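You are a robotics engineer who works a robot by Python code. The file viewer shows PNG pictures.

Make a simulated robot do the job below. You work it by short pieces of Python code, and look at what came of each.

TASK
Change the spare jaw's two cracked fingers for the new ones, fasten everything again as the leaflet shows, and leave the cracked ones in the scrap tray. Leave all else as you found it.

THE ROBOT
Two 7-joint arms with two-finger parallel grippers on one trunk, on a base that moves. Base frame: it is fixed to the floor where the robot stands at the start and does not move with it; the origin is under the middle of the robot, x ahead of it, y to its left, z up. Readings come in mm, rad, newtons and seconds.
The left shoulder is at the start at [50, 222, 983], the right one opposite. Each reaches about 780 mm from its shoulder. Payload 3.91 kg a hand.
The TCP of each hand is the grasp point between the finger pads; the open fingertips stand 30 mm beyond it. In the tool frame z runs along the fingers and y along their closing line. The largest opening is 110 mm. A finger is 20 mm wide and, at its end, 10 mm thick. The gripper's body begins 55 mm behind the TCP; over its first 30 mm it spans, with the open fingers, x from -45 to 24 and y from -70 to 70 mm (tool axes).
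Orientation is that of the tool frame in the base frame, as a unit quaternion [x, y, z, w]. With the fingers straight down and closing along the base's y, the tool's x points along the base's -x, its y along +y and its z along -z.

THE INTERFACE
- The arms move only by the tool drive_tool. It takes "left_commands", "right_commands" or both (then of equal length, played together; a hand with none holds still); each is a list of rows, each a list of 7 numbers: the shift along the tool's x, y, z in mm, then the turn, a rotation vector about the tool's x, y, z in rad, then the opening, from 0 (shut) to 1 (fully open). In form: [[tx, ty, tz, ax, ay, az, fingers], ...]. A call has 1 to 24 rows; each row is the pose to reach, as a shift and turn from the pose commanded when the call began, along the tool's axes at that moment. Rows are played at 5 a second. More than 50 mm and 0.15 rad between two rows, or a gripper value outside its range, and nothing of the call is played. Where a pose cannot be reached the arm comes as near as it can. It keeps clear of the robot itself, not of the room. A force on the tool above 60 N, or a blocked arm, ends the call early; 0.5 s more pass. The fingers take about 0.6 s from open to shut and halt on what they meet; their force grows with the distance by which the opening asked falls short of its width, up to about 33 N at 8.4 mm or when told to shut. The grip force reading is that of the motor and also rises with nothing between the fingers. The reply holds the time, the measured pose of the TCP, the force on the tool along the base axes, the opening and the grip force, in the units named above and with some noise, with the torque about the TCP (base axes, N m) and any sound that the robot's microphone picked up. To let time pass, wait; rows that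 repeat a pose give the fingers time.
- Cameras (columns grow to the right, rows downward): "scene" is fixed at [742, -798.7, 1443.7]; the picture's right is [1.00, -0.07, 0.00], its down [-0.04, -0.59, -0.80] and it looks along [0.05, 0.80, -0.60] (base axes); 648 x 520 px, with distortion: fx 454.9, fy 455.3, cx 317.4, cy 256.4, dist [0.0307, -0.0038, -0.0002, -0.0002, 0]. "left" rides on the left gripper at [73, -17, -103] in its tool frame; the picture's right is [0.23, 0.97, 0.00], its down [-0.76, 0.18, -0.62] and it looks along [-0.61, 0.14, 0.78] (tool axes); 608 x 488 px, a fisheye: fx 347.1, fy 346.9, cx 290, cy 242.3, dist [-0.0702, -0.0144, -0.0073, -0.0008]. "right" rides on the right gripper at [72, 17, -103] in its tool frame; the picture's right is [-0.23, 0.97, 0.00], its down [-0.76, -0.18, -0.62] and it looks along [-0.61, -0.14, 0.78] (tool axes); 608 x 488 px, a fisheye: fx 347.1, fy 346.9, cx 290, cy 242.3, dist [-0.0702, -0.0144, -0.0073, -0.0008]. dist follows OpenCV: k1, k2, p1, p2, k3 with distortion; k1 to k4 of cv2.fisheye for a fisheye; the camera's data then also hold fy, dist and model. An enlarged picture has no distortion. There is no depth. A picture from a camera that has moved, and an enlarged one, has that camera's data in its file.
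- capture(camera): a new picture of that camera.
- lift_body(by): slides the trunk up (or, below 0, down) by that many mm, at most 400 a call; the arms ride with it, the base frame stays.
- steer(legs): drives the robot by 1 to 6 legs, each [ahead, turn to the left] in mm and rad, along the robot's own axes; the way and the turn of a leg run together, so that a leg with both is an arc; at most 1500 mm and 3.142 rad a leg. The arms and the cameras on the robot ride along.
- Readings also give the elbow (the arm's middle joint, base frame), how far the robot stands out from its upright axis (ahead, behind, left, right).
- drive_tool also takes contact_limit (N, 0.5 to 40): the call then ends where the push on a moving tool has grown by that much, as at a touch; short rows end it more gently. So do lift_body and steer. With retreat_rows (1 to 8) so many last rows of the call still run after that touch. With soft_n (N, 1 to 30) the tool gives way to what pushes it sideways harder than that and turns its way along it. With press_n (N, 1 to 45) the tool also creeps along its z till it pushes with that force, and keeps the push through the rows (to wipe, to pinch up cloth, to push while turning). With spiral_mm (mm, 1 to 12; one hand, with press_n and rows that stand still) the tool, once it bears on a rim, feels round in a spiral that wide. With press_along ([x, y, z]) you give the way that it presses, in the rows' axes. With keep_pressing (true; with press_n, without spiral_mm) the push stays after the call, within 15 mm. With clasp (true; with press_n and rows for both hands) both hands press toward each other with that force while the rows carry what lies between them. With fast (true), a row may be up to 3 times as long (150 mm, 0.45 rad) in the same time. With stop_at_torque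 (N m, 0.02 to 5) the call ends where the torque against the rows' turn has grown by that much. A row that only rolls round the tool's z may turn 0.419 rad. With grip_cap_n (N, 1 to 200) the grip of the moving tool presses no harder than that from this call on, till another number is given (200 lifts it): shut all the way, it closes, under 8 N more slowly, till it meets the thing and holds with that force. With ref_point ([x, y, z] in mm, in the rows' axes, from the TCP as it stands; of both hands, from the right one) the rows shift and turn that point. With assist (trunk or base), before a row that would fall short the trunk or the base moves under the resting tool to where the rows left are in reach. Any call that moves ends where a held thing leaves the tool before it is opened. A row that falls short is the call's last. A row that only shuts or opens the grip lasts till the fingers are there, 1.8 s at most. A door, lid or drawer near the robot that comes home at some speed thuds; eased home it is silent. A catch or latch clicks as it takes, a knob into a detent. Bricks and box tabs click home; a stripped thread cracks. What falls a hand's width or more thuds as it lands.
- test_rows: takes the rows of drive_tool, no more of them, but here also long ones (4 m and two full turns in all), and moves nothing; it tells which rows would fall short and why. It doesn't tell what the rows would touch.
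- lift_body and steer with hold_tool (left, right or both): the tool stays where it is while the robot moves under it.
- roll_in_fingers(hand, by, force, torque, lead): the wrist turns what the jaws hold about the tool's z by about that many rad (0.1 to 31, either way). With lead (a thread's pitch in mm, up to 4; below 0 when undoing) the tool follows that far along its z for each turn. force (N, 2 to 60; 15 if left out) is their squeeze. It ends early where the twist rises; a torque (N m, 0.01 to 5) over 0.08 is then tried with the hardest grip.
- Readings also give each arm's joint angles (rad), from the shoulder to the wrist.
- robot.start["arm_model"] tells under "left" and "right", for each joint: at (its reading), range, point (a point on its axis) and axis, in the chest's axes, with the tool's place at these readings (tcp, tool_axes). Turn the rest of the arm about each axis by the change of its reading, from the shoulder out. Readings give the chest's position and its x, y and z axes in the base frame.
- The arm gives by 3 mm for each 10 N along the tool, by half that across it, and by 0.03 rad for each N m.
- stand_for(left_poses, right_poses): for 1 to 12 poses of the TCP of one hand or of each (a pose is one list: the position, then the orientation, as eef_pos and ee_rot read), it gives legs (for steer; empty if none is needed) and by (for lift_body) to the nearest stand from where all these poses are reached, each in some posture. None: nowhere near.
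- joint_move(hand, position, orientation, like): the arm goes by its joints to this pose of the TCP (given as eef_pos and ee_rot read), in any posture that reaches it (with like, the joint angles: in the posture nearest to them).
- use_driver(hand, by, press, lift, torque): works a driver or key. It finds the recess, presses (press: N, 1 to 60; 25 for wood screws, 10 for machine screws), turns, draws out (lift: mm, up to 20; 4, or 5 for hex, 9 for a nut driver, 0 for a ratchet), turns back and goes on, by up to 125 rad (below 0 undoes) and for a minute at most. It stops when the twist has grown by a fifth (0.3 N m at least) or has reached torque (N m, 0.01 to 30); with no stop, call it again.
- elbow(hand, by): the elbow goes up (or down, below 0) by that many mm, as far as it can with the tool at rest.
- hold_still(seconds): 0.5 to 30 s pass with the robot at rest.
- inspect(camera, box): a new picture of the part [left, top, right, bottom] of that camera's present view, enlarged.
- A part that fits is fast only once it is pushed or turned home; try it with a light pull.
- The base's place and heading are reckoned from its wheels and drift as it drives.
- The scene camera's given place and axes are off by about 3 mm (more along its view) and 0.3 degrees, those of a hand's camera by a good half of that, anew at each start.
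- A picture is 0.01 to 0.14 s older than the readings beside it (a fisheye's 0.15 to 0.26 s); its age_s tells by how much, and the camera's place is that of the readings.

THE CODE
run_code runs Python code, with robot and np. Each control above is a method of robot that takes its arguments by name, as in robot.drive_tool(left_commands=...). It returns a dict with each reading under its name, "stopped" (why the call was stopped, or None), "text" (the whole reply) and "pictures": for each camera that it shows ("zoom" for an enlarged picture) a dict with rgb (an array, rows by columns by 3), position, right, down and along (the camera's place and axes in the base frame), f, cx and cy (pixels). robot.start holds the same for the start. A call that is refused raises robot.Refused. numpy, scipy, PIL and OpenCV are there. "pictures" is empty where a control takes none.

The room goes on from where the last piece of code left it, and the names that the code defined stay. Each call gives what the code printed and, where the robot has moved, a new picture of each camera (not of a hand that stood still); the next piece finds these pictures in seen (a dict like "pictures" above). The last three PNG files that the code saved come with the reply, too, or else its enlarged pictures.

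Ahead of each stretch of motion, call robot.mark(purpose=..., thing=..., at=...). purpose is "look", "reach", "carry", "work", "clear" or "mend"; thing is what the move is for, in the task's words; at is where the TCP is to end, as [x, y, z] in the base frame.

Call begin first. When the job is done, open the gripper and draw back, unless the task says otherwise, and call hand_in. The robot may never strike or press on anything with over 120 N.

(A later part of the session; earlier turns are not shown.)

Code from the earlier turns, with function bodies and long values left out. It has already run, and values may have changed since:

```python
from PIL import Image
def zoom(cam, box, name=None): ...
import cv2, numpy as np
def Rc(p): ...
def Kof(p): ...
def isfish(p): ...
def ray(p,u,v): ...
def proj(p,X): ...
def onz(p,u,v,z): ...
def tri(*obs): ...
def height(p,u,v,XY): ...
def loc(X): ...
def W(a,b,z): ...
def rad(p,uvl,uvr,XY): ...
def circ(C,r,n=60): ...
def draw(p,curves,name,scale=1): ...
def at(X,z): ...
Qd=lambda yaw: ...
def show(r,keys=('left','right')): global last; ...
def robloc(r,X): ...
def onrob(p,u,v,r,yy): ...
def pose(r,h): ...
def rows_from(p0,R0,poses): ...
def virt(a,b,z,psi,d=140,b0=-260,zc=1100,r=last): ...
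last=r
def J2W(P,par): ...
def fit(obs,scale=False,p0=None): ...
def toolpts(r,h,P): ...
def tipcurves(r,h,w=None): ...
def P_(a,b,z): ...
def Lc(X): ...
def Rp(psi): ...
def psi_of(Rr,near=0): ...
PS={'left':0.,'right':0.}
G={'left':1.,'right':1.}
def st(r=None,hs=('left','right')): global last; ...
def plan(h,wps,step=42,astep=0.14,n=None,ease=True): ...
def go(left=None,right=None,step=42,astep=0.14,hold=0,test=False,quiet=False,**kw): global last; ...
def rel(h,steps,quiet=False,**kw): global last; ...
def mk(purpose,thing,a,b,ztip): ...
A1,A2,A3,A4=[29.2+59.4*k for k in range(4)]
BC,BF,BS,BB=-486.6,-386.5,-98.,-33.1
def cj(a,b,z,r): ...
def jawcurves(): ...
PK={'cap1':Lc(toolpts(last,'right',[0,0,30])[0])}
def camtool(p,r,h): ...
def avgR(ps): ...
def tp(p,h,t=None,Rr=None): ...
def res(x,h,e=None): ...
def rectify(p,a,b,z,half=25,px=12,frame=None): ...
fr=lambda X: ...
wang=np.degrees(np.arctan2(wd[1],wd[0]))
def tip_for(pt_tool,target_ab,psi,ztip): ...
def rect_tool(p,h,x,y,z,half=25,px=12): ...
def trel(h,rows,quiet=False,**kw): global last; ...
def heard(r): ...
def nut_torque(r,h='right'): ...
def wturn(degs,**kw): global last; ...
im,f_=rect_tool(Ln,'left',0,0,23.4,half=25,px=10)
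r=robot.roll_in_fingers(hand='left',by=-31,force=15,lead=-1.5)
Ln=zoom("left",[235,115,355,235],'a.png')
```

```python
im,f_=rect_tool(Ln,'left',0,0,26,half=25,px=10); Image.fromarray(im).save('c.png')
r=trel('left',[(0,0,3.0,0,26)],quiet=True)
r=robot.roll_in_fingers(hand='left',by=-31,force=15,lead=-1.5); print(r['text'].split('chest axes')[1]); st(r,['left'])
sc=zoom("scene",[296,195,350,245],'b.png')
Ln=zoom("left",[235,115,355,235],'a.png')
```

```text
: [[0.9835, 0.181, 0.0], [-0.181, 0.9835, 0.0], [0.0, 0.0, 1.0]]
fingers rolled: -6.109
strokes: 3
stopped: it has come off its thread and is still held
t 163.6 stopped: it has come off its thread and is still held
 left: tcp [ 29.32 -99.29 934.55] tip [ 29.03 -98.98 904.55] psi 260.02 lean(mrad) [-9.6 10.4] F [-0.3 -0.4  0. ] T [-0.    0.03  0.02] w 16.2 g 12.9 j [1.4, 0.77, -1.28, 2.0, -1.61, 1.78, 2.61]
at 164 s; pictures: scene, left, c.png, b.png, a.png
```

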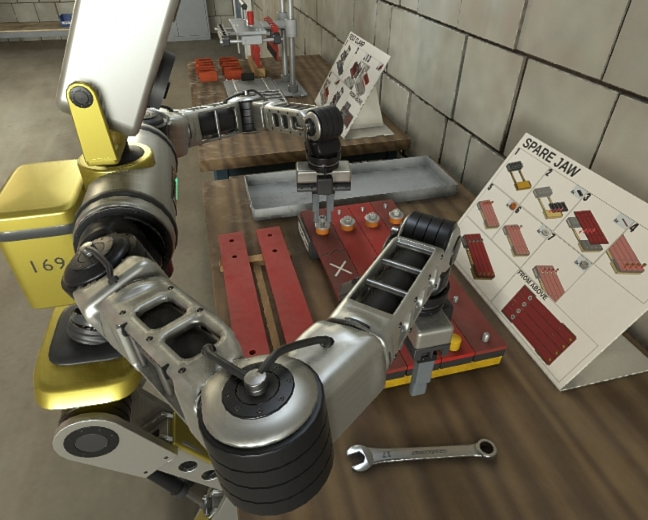

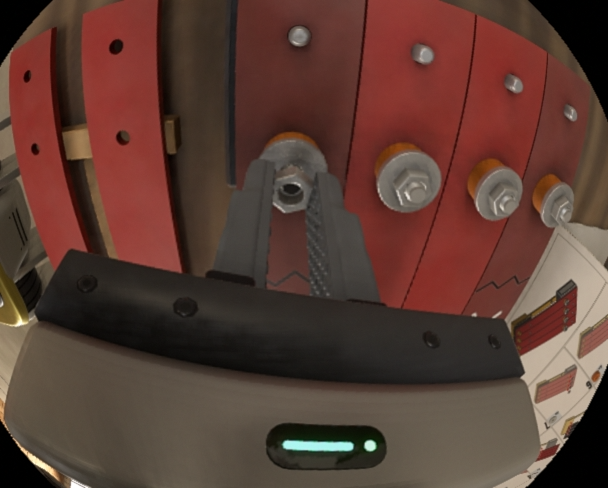

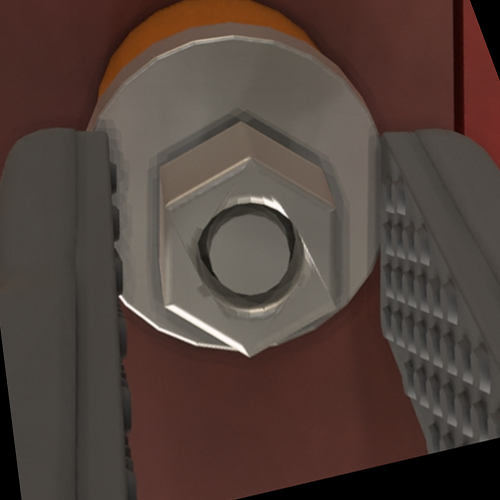

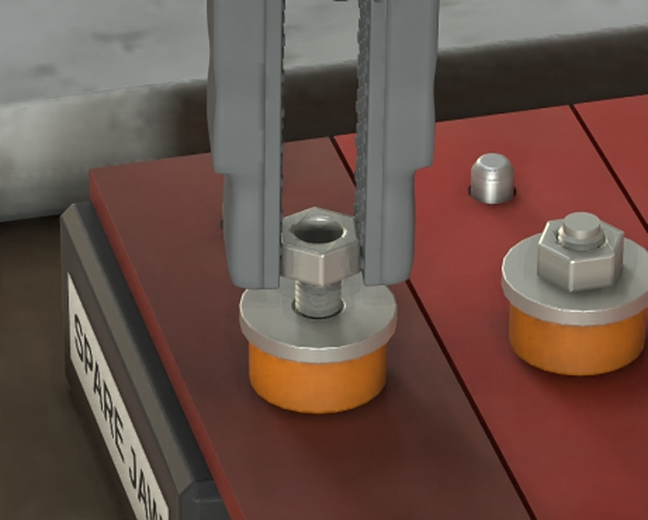

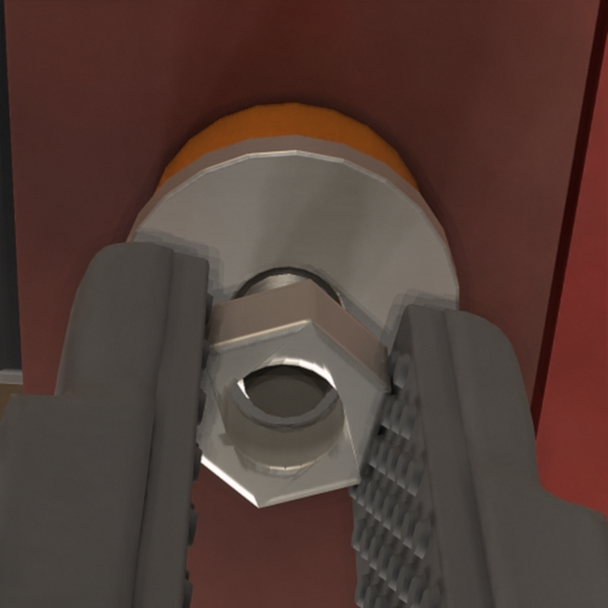

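```python
def tipnow(h): return Lc(toolpts(last,h,[0,0,30])[0])
BN,BSP=-157,-207
mk("carry","near nut",A2,BN,877)
G['left']=0
r=go(left=[(29.2,-99,914,260,0),(62,-140,914,260,0),(A2,BN,898,260,0),(A2,BN,883,260,0)],step=22)
r=rel('left',[(0,0,-z,0) for z in (2,4,6,8,10)],contact_limit=2.5)
PK['nut1']=tipnow('left')
```

```text
t 165.4 stopped: None
 left: tcp [  87.92 -156.67  914.85] tip [  88.07 -156.78  884.85] psi 259.86 lean(mrad) [ 5.1 -3.8] F [ 0.1 -0.   0.5] T [0.01 0.02 0.01] w 15.9 g 33.0 j [1.4, 0.52, -1.34, 1.69, -1.71, 1.73, 2.54]
t 167.1 stopped: stopped in row 5 (left hand): the force on the tool changed by as much as was asked; the commanded pose now lies on the row's line, as far along as the tool got
 left: tcp [  87.09 -156.71  906.65] tip [  87.25 -156.83  876.65] psi 259.86 lean(mrad) [ 5.1 -3.8] F [-0.1 -1.1  1. ] T [0.02 0.02 0.  ] w 15.9 g 32.8 j [1.38, 0.52, -1.34, 1.7, -1.72, 1.72, 2.54]
at 167 s; pictures: scene, left
```

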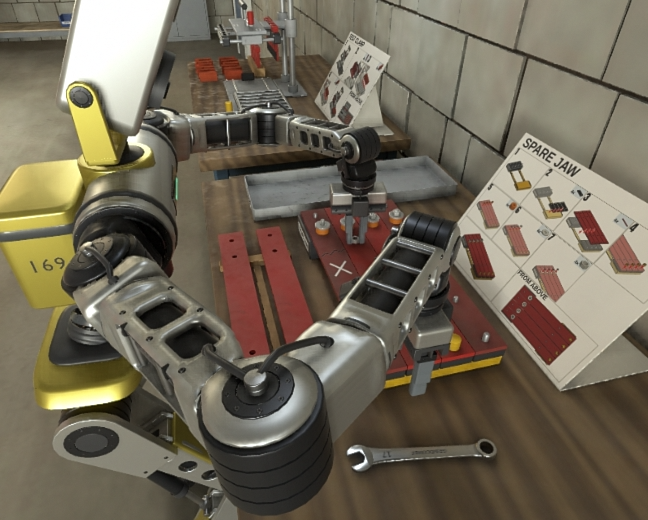

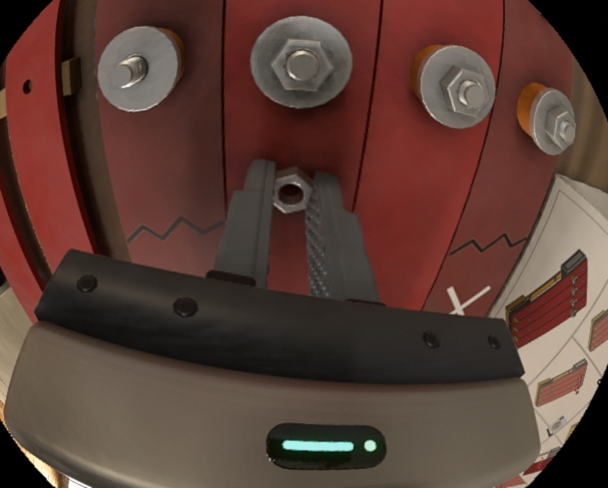

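```python
mk("clear","near nut",A2,BN,905)
r=rel('left',[(0,0,0,27)],quiet=True)
mk("reach","near washer",A1,BS,889.5)
r=go(left=[(87,-156,897,260,32),(62,-135,913,260,44),(A1,-98.6,906,260,44),(A1,-98.6,889.5,260,44)],step=25,hold=1)
Ln=zoom("left",[225,105,365,245]); 
im,f_=rect_tool(Ln,'left',0,0,26,half=25,px=10); Image.fromarray(im).save('a.png')
sc=zoom("scene",[296,195,376,260],'b.png')
```

```text
t 169.4 stopped: None
 left: tcp [ 30.89 -99.59 919.55] tip [ 30.84 -99.62 889.55] psi 260.03 lean(mrad) [-1.6 -1.1] F [-0.5 -1.4 -0.1] T [-0.03  0.01  0.03] w 43.6 g 0.1 j [1.42, 0.79, -1.36, 2.0, -1.62, 1.71, 2.6]
at 169 s; pictures: scene, left, a.png, b.png
```

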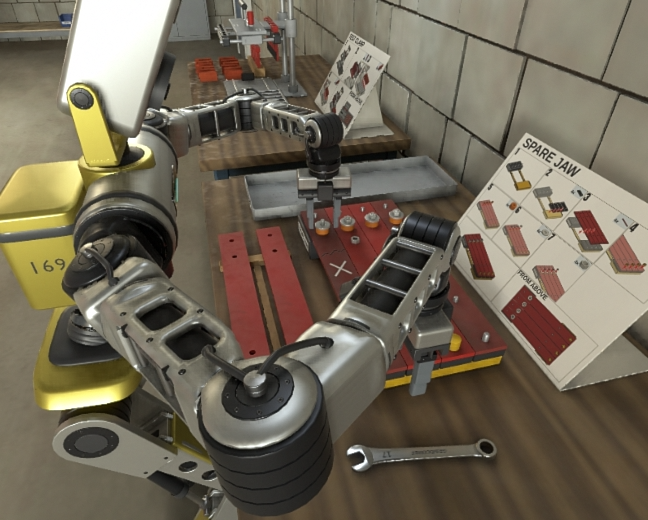

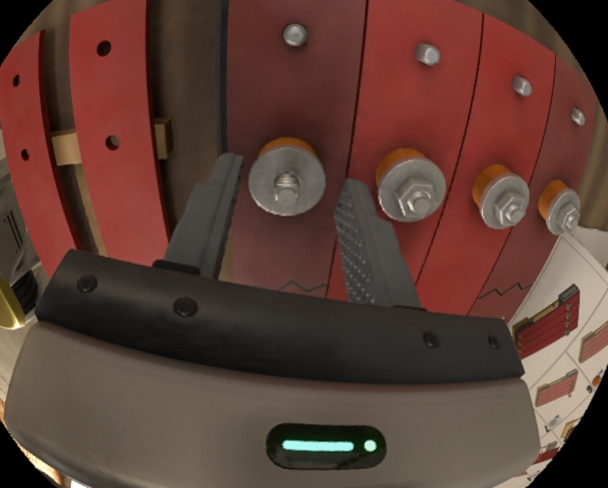

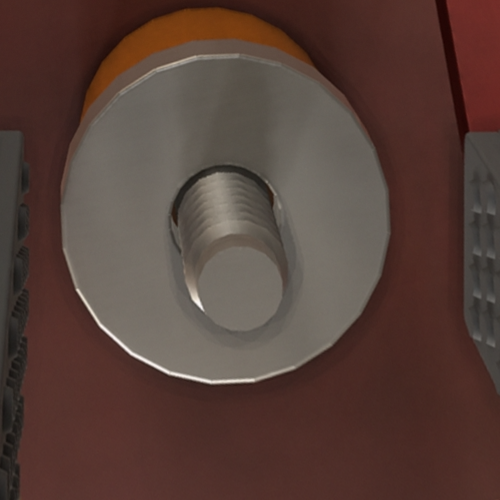

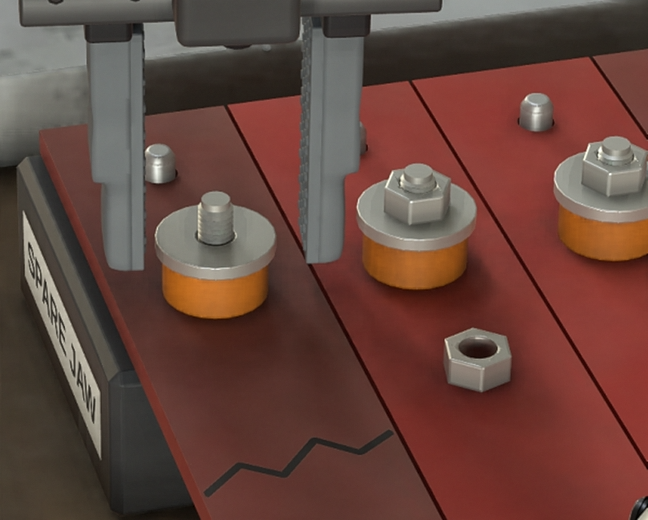

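```python
r=trel('left',[(1.1,-1.8,0.6,0,40),(1.1,-1.8,0.6,0,0)],grip_cap_n=18)
mk("carry","near washer",*PK['nut1'][:2],883)
r=rel('left',[(0,0,z,0) for z in (3,8,14,21)],contact_limit=8)
if not r['stopped']:
    n_=PK['nut1']
    r=go(left=[(60,-140,913,260,0),(n_[0],n_[1],900,260,0),(n_[0],n_[1],888,260,0)],step=22,hold=2)
    sc=zoom("scene",[296,195,376,260],'b.png')
    Ln=zoom("left",[225,105,365,245],'a.png')
```

```text
t 170.4 stopped: None
 left: tcp [ 28.96 -98.51 920.75] tip [ 28.91 -98.54 890.75] psi 260.03 lean(mrad) [-1.6 -1.1] F [ 0.1  0.4 -0.4] T [ 0.02 -0.01  0.04] w 32.7 g 15.6 j [1.42, 0.79, -1.36, 2.01, -1.62, 1.71, 2.6]
t 171.7 stopped: None
 left: tcp [ 27.94 -98.52 940.55] tip [ 27.89 -98.55 910.55] psi 260.03 lean(mrad) [-1.6 -1.1] F [-0.   0.8 -1.1] T [0.   0.   0.01] w 32.5 g 15.6 j [1.46, 0.79, -1.33, 2.0, -1.58, 1.75, 2.61]
t 173.4 stopped: None
 left: tcp [  88.35 -154.92  915.45] tip [  88.3  -154.95  885.45] psi 260.03 lean(mrad) [-1.6 -1.1] F [-0.2  0.   0.1] T [-0.01 -0.01 -0.01] w 32.5 g 15.4 j [1.44, 0.53, -1.39, 1.69, -1.66, 1.7, 2.54]
at 173 s; pictures: scene, left, b.png, a.png
```

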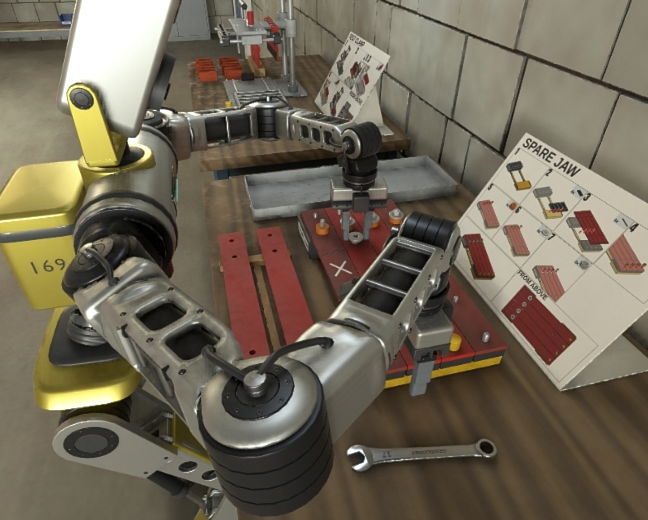

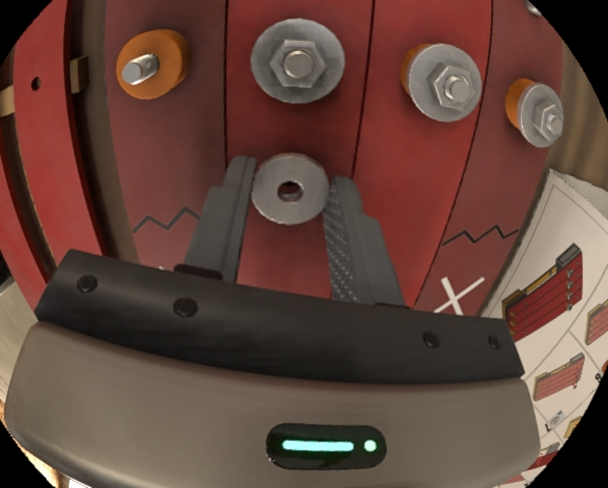

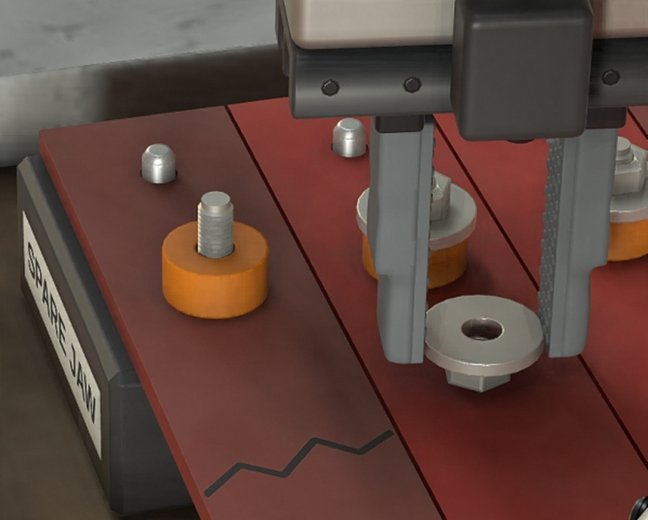

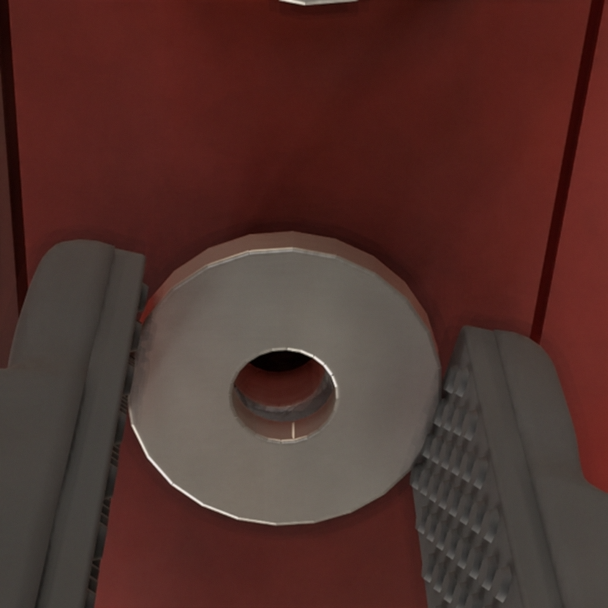

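```python
r=rel('left',[(-1,0,-z,0) for z in (1.5,3,4.5,6)],contact_limit=2)
PK['washer1']=tipnow('left')
mk("clear","near washer",A2,BN,905)
r=rel('left',[(0,0,0,44)],quiet=True)
mk("reach","near orange spacer",A1,BS,880)
n_=PK['washer1']
r=go(left=[(n_[0],n_[1],900,260,44),(62,-135,913,260,44),(A1-0.3,-98.5,906,260,42),(A1-0.3,-98.5,880,260,40)],step=25,hold=2)
Ln=zoom("left",[225,115,365,255]); 
im,f_=rect_tool(Ln,'left',0,0,30+tipnow('left')[2]-890.3,half=25,px=10); Image.fromarray(im).save('a.png')
```

```text
t 174.8 stopped: stopped in row 4 (left hand): the force on the tool changed by as much as was asked; the commanded pose now lies on the row's line, as far along as the tool got
 left: tcp [  87.83 -155.53  914.05] tip [  87.78 -155.56  884.05] psi 260.03 lean(mrad) [-1.6 -1.1] F [-0.6  0.2  0.1] T [ 0.   -0.03  0.02] w 32.5 g 15.2 j [1.44, 0.53, -1.39, 1.69, -1.67, 1.7, 2.54]
t 177.8 stopped: None
 left: tcp [ 27.81 -99.21 909.95] tip [ 27.82 -99.12 879.95] psi 260.03 lean(mrad) [0.5 2.8] F [ 0.7 -0.  -0.4] T [-0.01  0.01 -0.02] w 40.1 g 0.1 j [1.39, 0.79, -1.36, 2.02, -1.65, 1.7, 2.61]
at 178 s; pictures: scene, left, a.png
```

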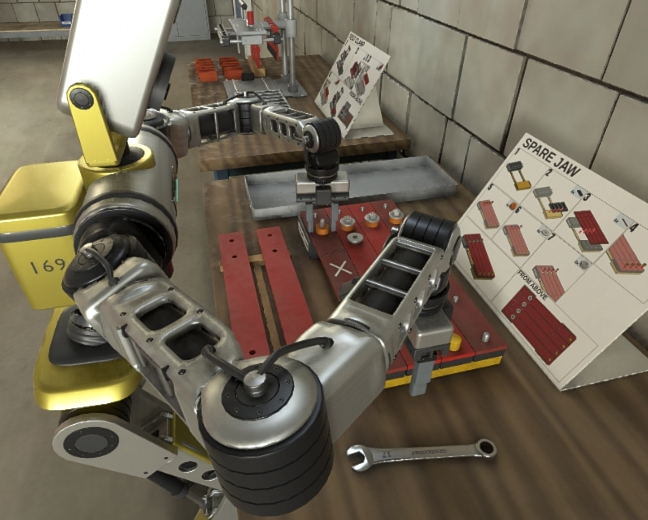

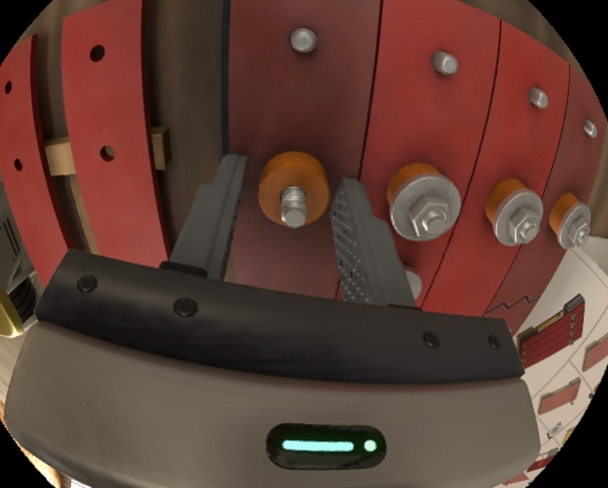

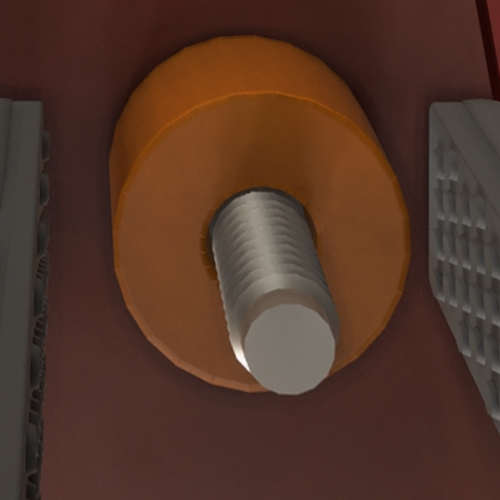

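```python
r=trel('left',[(0.7,1.2,0,0,36),(0.7,1.2,0,0,0)],grip_cap_n=18)
mk("carry","near orange spacer",A2,BSP,880)
r=rel('left',[(0,0,z,0) for z in (3,8,14,20,26,33)],contact_limit=8)
if not r['stopped']:
    r=go(left=[(55,-165,914,260,0),(A2,BSP,903,260,0),(A2,BSP,885,260,0)],step=24)
    r=rel('left',[(0,0,-z,0) for z in (2,4,6,8,10)],contact_limit=2)
    PK['sp1']=tipnow('left')
    sc=zoom("scene",[296,195,416,290],'b.png')
```

```text
t 178.9 stopped: None
 left: tcp [ 29.6  -97.82 909.25] tip [ 29.61 -97.73 879.25] psi 260.03 lean(mrad) [0.5 2.8] F [-0.2  0.1 -0.8] T [ 0.03  0.03 -0.02] w 28.6 g 15.6 j [1.39, 0.79, -1.36, 2.01, -1.65, 1.7, 2.6]
t 180.8 stopped: None
 left: tcp [ 30.33 -98.26 943.95] tip [ 30.34 -98.18 913.95] psi 260.03 lean(mrad) [0.5 2.8] F [0.2 0.1 0. ] T [ 0.02 -0.02  0.02] w 28.6 g 15.6 j [1.45, 0.78, -1.31, 2.0, -1.58, 1.77, 2.61]
t 182.9 stopped: None
 left: tcp [  88.18 -206.09  914.75] tip [  88.21 -205.92  884.75] psi 260.03 lean(mrad) [1.  5.6] F [-0.2  0.  -0.8] T [ 0.   -0.03  0.01] w 28.6 g 16.1 j [1.44, 0.38, -1.39, 1.61, -1.69, 1.71, 2.62]
t 184.2 stopped: stopped in row 4 (left hand): the force on the tool changed by as much as was asked; the commanded pose now lies on the row's line, as far along as the tool got
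 left: tcp [  87.05 -207.2   909.75] tip [  87.06 -207.11  879.75] psi 260.03 lean(mrad) [0.5 2.8] F [-0.3  0.6  0.5] T [ 0.02 -0.   -0.01] w 28.6 g 15.9 j [1.44, 0.38, -1.4, 1.61, -1.7, 1.7, 2.62]
at 184 s; pictures: scene, left, b.png
```

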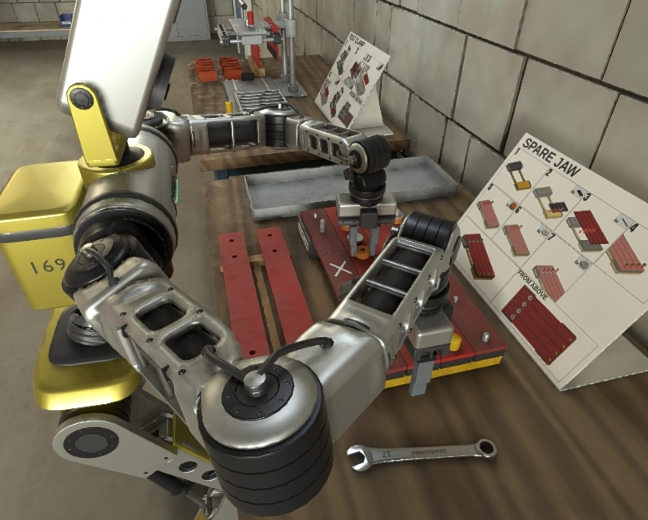

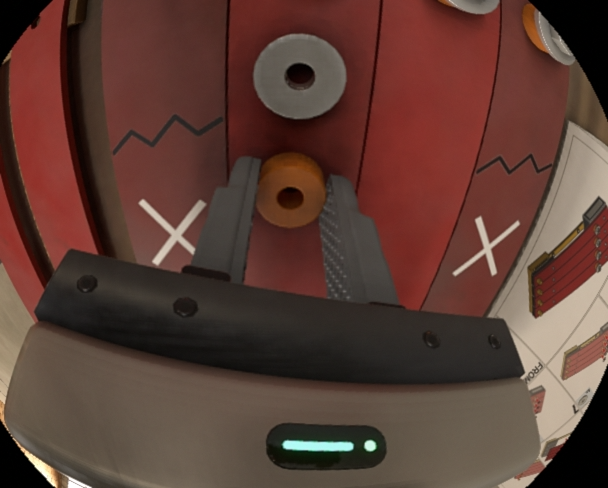

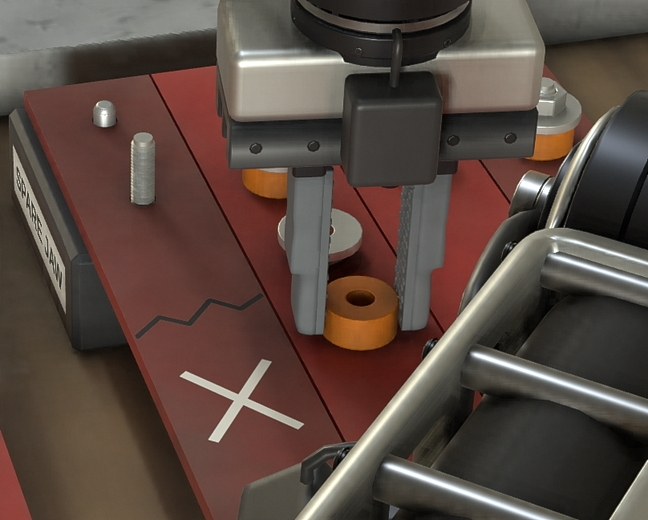

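```python
mk("clear","near orange spacer",A2,BSP,905)
r=rel('left',[(0,0,0,40)],quiet=True)
mk("reach","far nut",A4,BS,908)
n_=PK['sp1']
r=go(left=[(n_[0],n_[1],902,260,40),(150,-150,922,200,32),(A4,BS,909,155.5,28)],step=28,hold=2)
Ln=zoom("left",[235,105,355,225]); zt_=30+tipnow('left')[2]-901.3
im,f_=rect_tool(Ln,'left',0,0,zt_,half=28,px=10); Image.fromarray(im).save('a.png'); print(zt_)
```

```text
t 188.6 stopped: None
 left: tcp [209.23 -98.03 939.75] tip [209.35 -98.07 909.75] psi 155.44 lean(mrad) [ 3.8 -1.2] F [-0.4 -0.5 -0.7] T [ 0.01 -0.    0.  ] w 28.5 g 0.1 j [1.54, 0.4, -1.41, 1.06, -1.67, 1.69, 0.23]
38.451090049234494
at 189 s; pictures: scene, left, a.png
```

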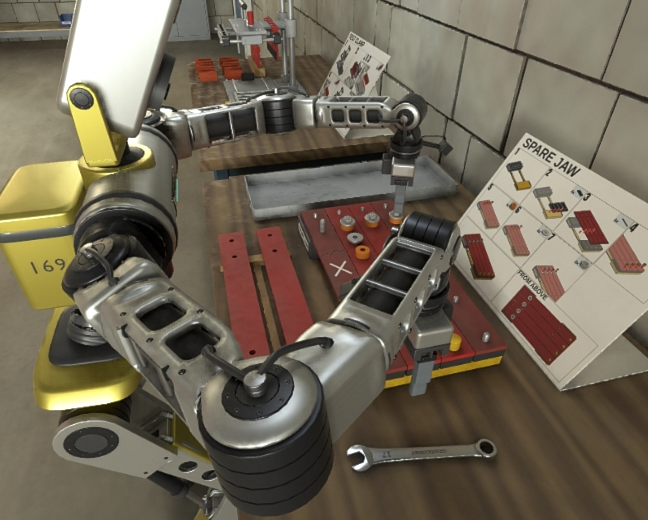

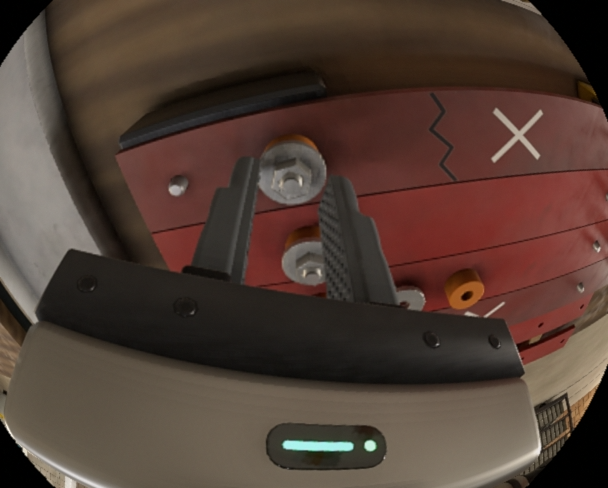

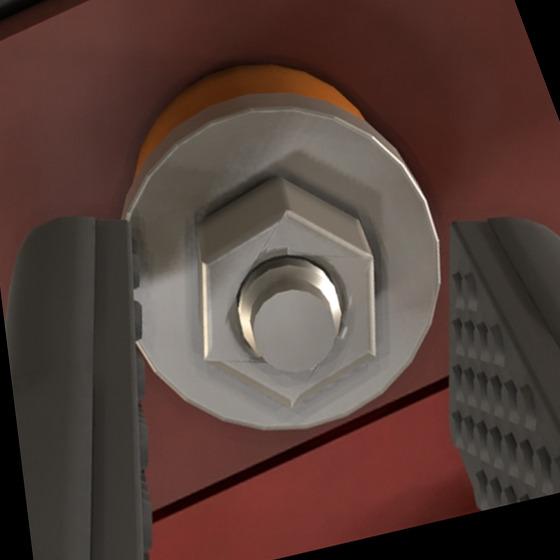

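```python
mk("work","far nut, undoing",A4,BS,902)
r=trel('left',[(-2.2,0.8,6,-0.015,27),(-2.2,0.8,11,-0.015,25),(-2.2,0.8,14,-0.015,23)])
r=robot.roll_in_fingers(hand='left',by=-31,force=15,lead=-1.5); print(r['text'].split('chest axes')[1]); st(r,['left'])
sc=zoom("scene",[370,185,424,235],'b.png')
Ln=zoom("left",[235,115,355,235]); im,f_=rect_tool(Ln,'left',0,0,25,half=25,px=10); Image.fromarray(im).save('a.png')
```

```text
t 189.9 stopped: None
 left: tcp [203.94 -98.55 924.95] tip [204.06 -98.58 894.95] psi 156.47 lean(mrad) [ 3.8 -1.2] F [ 0.1 -0.5 -0.1] T [-0.01 -0.02  0.04] w 22.2 g 0.1 j [1.52, 0.42, -1.41, 1.09, -1.68, 1.66, 0.26]
: [[0.9835, 0.181, 0.0], [-0.181, 0.9835, 0.0], [0.0, 0.0, 1.0]]
fingers rolled: -18.151
strokes: 7
t 259.0 stopped: None
 left: tcp [205.68 -97.45 928.85] tip [205.75 -97.36 898.85] psi 296.60 lean(mrad) [2.4 3.2] F [ 0.2 -0.4  0.5] T [ 0.    0.02 -0.02] w 26.5 g 0.0 j [1.49, 0.41, -1.34, 1.09, -1.74, 1.71, 2.7]
at 259 s; pictures: scene, left, b.png, a.png
```

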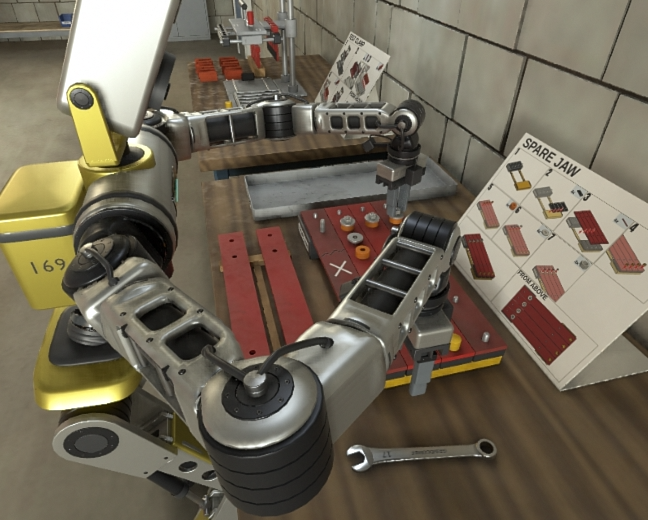

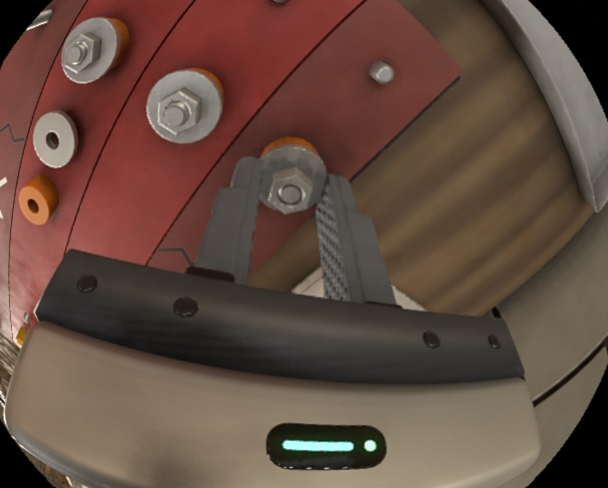

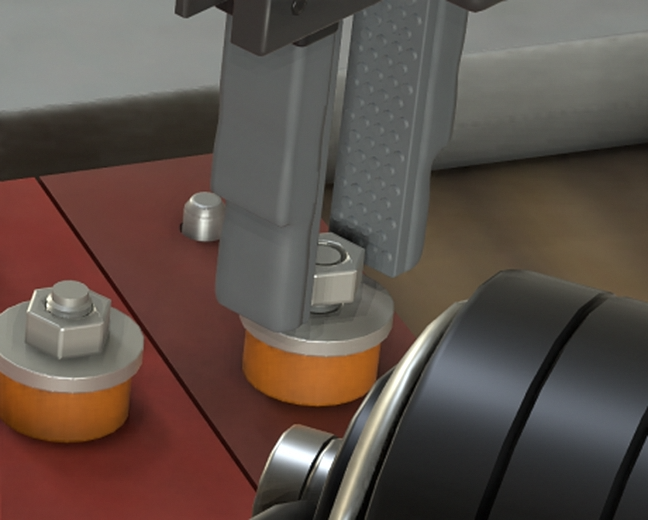

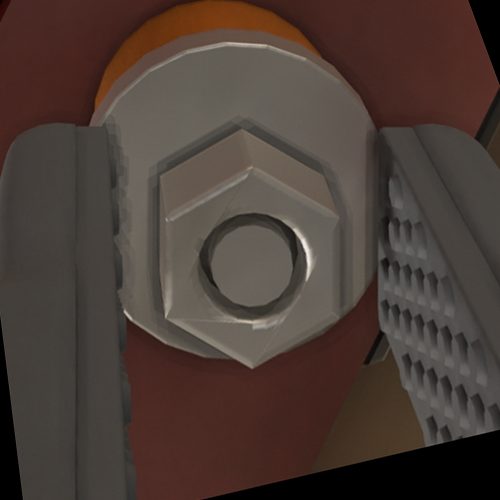

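```python
r=robot.roll_in_fingers(hand='left',by=-31,force=15,lead=-1.5); print(r['text'].split('chest axes')[1]); st(r,['left'])
sc=zoom("scene",[370,185,424,235],'b.png')
if r['stopped'] and 'come off' in r['stopped']:
    mk("carry","far nut",A3,BN,877)
    G['left']=0; p_=tipnow('left'); ps_=PS['left']
    r=go(left=[(p_[0],p_[1],914,ps_,0),(178,-140,914,(ps_+270)/2,0),(A3,BN,898,270,0),(A3,BN,883,270,0)],step=22)
    r=rel('left',[(0,0,-z,0) for z in (2,4,6,8,10,12)],contact_limit=2.5)
    PK['nut4']=tipnow('left')
```

```text
: [[0.9835, 0.181, 0.0], [-0.181, 0.9835, 0.0], [0.0, 0.0, 1.0]]
fingers rolled: -9.425
strokes: 4
stopped: it has come off its thread and is still held
t 298.0 stopped: it has come off its thread and is still held
 left: tcp [205.11 -98.26 935.95] tip [205.15 -97.92 905.95] psi 296.34 lean(mrad) [ 1.3 11.6] F [-0.4  0.8  0.7] T [-0.   -0.01  0.03] w 16.2 g 12.7 j [1.5, 0.4, -1.34, 1.08, -1.73, 1.73, 2.7]
t 299.8 stopped: None
 left: tcp [ 147.05 -156.73  911.65] tip [ 147.05 -156.73  881.65] psi 270.18 lean(mrad) [0. 0.] F [-0.1 -0.1  0.3] T [-0.02  0.04  0.  ] w 16.6 g 16.4 j [1.44, 0.41, -1.36, 1.38, -1.72, 1.7, 2.52]
t 301.4 stopped: stopped in row 6 (left hand): the force on the tool changed by as much as was asked; the commanded pose now lies on the row's line, as far along as the tool got
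 left: tcp [ 149.14 -157.54  906.25] tip [ 149.14 -157.54  876.25] psi 270.18 lean(mrad) [0. 0.] F [ 0.1 -0.1  1. ] T [-0.02 -0.01  0.  ] w 16.6 g 16.1 j [1.43, 0.41, -1.37, 1.38, -1.73, 1.69, 2.52]
at 301 s; pictures: scene, left, b.png
```

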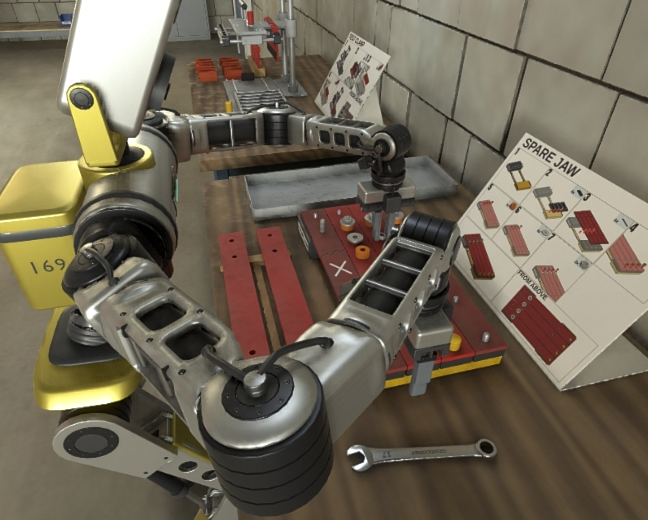

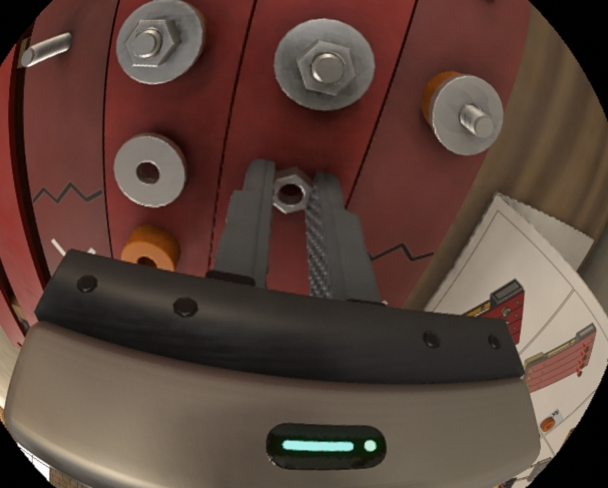

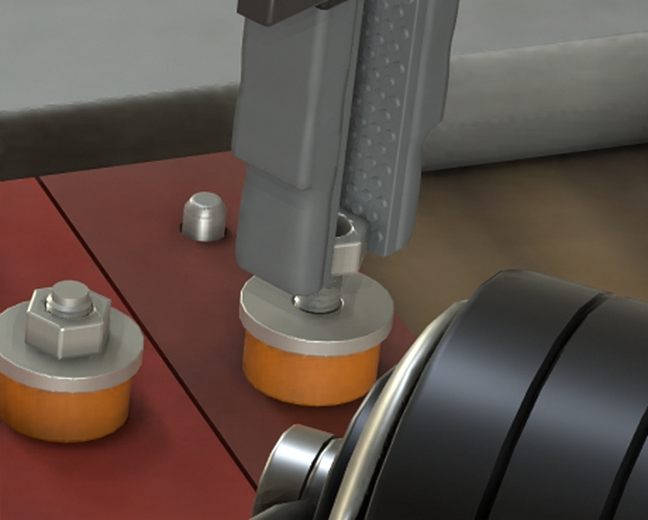

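```python
mk("clear","far nut",A3,BN,905)
r=rel('left',[(0,0,0,27)],quiet=True)
mk("reach","far washer",206.5,BS,889.5)
n_=PK['nut4']
r=go(left=[(n_[0],n_[1],897,270,32),(180,-138,913,270,44),(206.5,-98,906,270,44),(206.5,-98,889.3,270,44)],step=25,hold=2)
Ln=zoom("left",[225,105,365,245]); 
im,f_=rect_tool(Ln,'left',0,0,26,half=25,px=10); Image.fromarray(im).save('a.png')
```

```text
t 304.0 stopped: None
 left: tcp [205.05 -98.05 918.45] tip [205.01 -98.09 888.45] psi 269.61 lean(mrad) [-1.5 -1.3] F [-0.9 -0.2  0.1] T [ 0.02 -0.01  0.04] w 43.4 g 0.1 j [1.48, 0.41, -1.36, 1.08, -1.73, 1.69, 2.23]
at 304 s; pictures: scene, left, a.png
```

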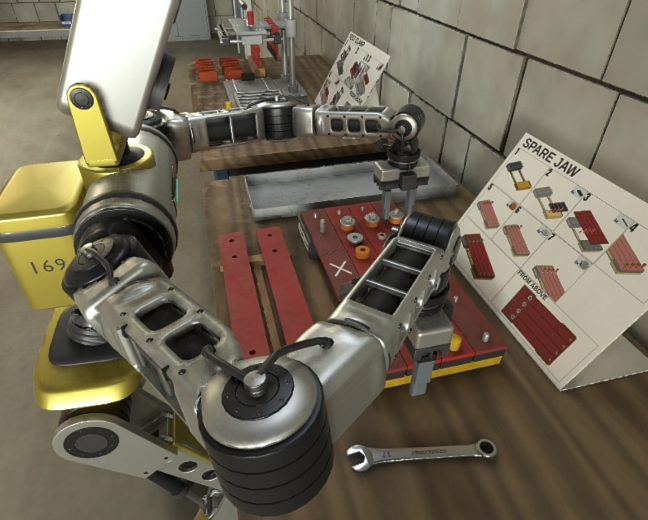

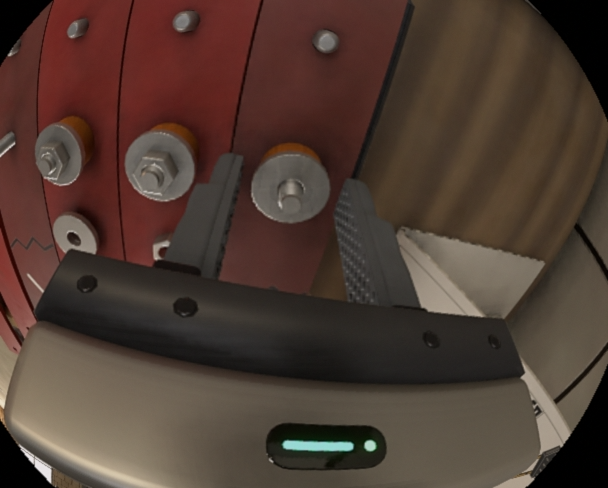

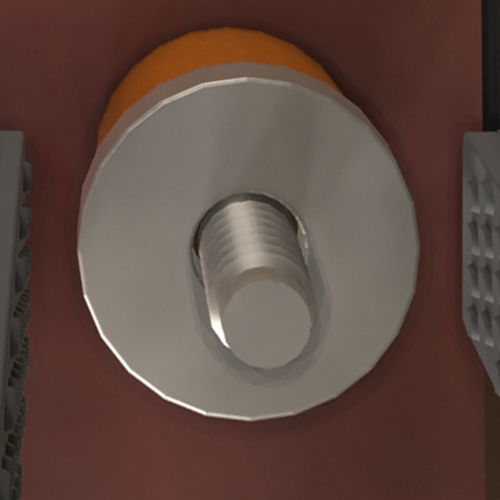

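```python
r=trel('left',[(0.5,-0.2,-0.8,0,0)],grip_cap_n=18)
n_=PK['nut4']; n_=np.array([n_[0]-0.8,n_[1]+0.3,0])
mk("carry","far washer",n_[0],n_[1],883)
r=rel('left',[(0,0,z,0) for z in (3,8,14,21)],contact_limit=8)
if not r['stopped'] and r['left_width']>30:
    r=go(left=[(178,-140,913,270,0),(n_[0],n_[1],900,270,0),(n_[0],n_[1],887,270,0)],step=22)
    r=rel('left',[(0,0,-z,0) for z in (1.5,3,4.5,6,7.5,9)],contact_limit=2)
    PK['washer4']=tipnow('left')
    Ln=zoom("left",[225,105,365,245],'b.png'); sc=zoom("scene",[340,205,410,265],'c.png')
```

```text
t 304.9 stopped: None
 left: tcp [205.09 -97.85 918.95] tip [205.05 -97.81 888.95] psi 269.61 lean(mrad) [-1.3  1.5] F [0.3 0.  0. ] T [0.02 0.02 0.  ] w 33.4 g 15.9 j [1.48, 0.41, -1.36, 1.08, -1.73, 1.69, 2.23]
t 306.3 stopped: None
 left: tcp [206.08 -98.55 941.45] tip [206.03 -98.59 911.45] psi 269.61 lean(mrad) [-1.5 -1.3] F [-0.3  1.6  0.2] T [0.02 0.01 0.  ] w 33.4 g 15.6 j [1.52, 0.4, -1.35, 1.08, -1.71, 1.72, 2.23]
t 307.8 stopped: None
 left: tcp [ 148.8  -157.68  917.25] tip [ 148.8  -157.68  887.25] psi 270.09 lean(mrad) [0. 0.] F [-0.1 -0.6  0.5] T [-0.02  0.    0.02] w 33.4 g 15.8 j [1.45, 0.42, -1.36, 1.38, -1.71, 1.71, 2.52]
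t 309.3 stopped: stopped in row 5 (left hand): the force on the tool changed by as much as was asked; the commanded pose now lies on the row's line, as far along as the tool got
 left: tcp [ 148.41 -155.46  913.45] tip [ 148.41 -155.46  883.45] psi 270.09 lean(mrad) [0. 0.] F [ 0.6 -0.8  0. ] T [-0.04  0.01 -0.01] w 33.4 g 15.5 j [1.44, 0.42, -1.36, 1.38, -1.72, 1.7, 2.52]
at 309 s; pictures: scene, left, b.png, c.png
```

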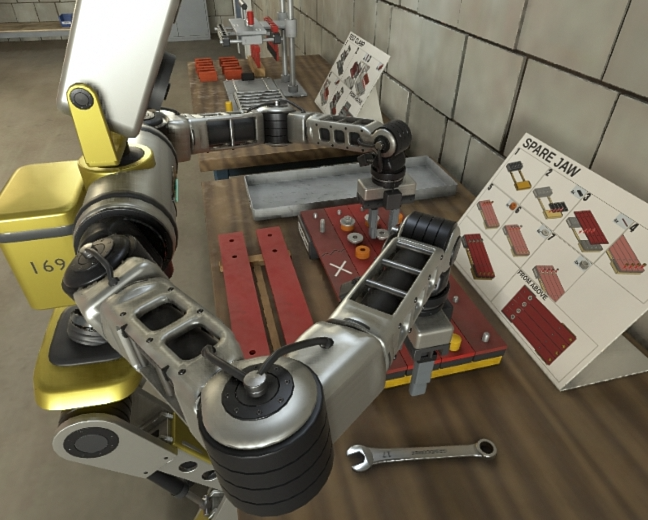

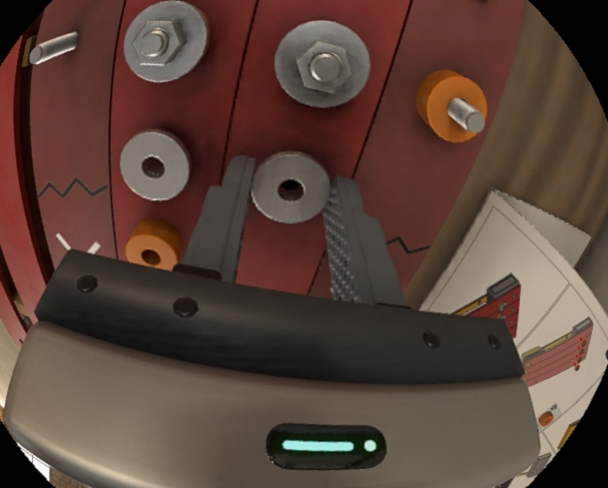

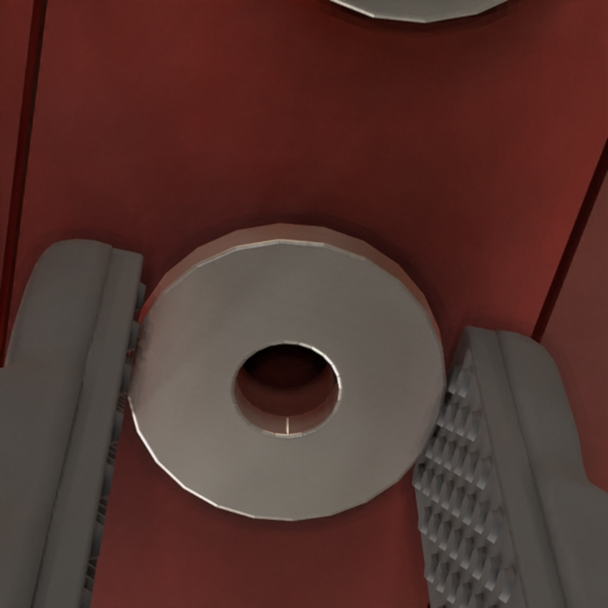

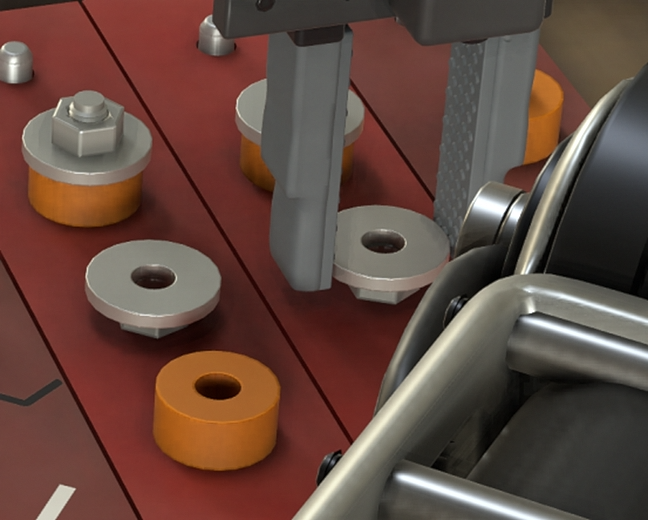

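```python
mk("clear","far washer",A3,BN,905)
r=rel('left',[(0,0,0,44)],quiet=True)
mk("reach","far orange spacer",206,BS,880)
n_=PK['washer4']
r=go(left=[(n_[0],n_[1],900,270,44),(180,-138,913,270,44),(206.3,-98,906,270,42),(206.3,-98,880.5,270,40)],step=25,hold=2)
Ln=zoom("left",[225,115,365,255]); 
im,f_=rect_tool(Ln,'left',0,0,30+tipnow('left')[2]-890.3,half=25,px=10); Image.fromarray(im).save('a.png')
```

```text
t 311.8 stopped: None
 left: tcp [206.66 -97.64 910.65] tip [206.7  -97.69 880.65] psi 269.93 lean(mrad) [ 1.3 -1.5] F [ 0.2 -1.6  0.9] T [-0.04 -0.03  0.01] w 40.3 g 0.0 j [1.47, 0.41, -1.36, 1.09, -1.74, 1.67, 2.24]
at 312 s; pictures: scene, left, a.png
```

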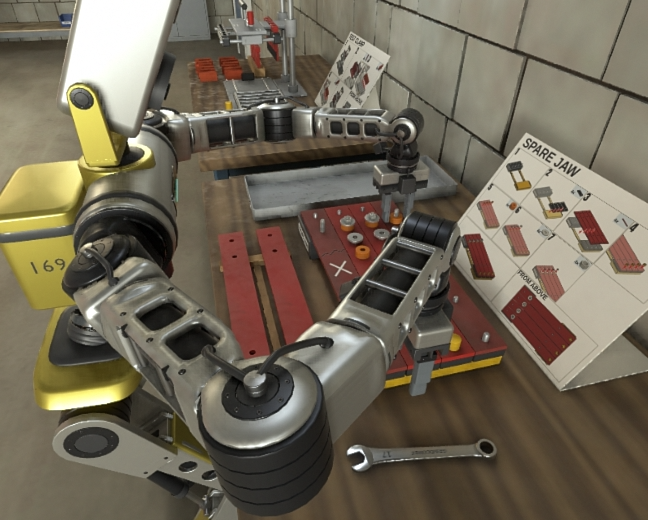

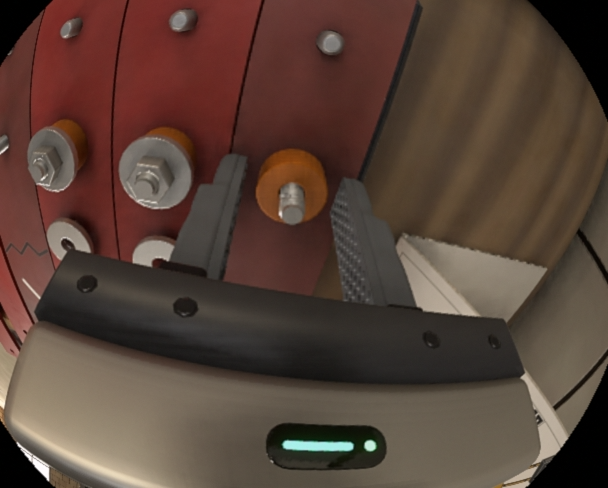

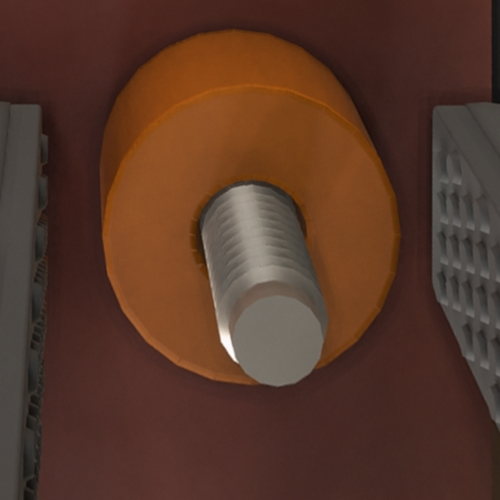

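```python
r=trel('left',[(1.0,0.2,0.5,0,0)],grip_cap_n=18)
mk("carry","far orange spacer",A3,BSP,880)
r=rel('left',[(0,0,z,0) for z in (3,8,14,20,26,33)],contact_limit=8)
if not r['stopped']:
    r=go(left=[(182,-165,914,270,0),(A3,BSP,903,270,0),(A3,BSP,885,270,0)],step=24)
    r=rel('left',[(0,0,-z,0) for z in (2,4,6,8,10)],contact_limit=2)
    PK['sp4']=tipnow('left')
```

```text
t 312.7 stopped: None
 left: tcp [205.43 -98.22 910.85] tip [205.51 -98.23 880.85] psi 270.18 lean(mrad) [ 2.8 -0.3] F [-0.2  0.5  0.3] T [-0.04 -0.01 -0.02] w 29.3 g 15.4 j [1.47, 0.41, -1.36, 1.08, -1.74, 1.67, 2.23]
t 314.5 stopped: None
 left: tcp [206.19 -95.82 944.65] tip [206.24 -95.78 914.65] psi 270.09 lean(mrad) [1.5 1.3] F [ 0.4 -0.5 -0.3] T [-0.02  0.02 -0.01] w 29.3 g 16.3 j [1.52, 0.4, -1.35, 1.08, -1.71, 1.73, 2.23]
t 316.5 stopped: None
 left: tcp [ 147.31 -210.43  913.05] tip [ 147.39 -210.44  883.05] psi 270.09 lean(mrad) [ 2.8 -0.3] F [-0.1  0.1  0. ] T [ 0.03 -0.03 -0.02] w 29.3 g 15.5 j [1.45, 0.27, -1.37, 1.29, -1.73, 1.7, 2.58]
t 317.6 stopped: stopped in row 3 (left hand): the force on the tool changed by as much as was asked; the commanded pose now lies on the row's line, as far along as the tool got
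 left: tcp [ 146.83 -209.73  911.55] tip [ 146.88 -209.69  881.55] psi 270.02 lean(mrad) [1.5 1.3] F [ 0.1 -0.   0.4] T [-0.01 -0.01 -0.01] w 29.3 g 15.5 j [1.45, 0.26, -1.38, 1.29, -1.73, 1.7, 2.58]
at 318 s; pictures: scene, left
```

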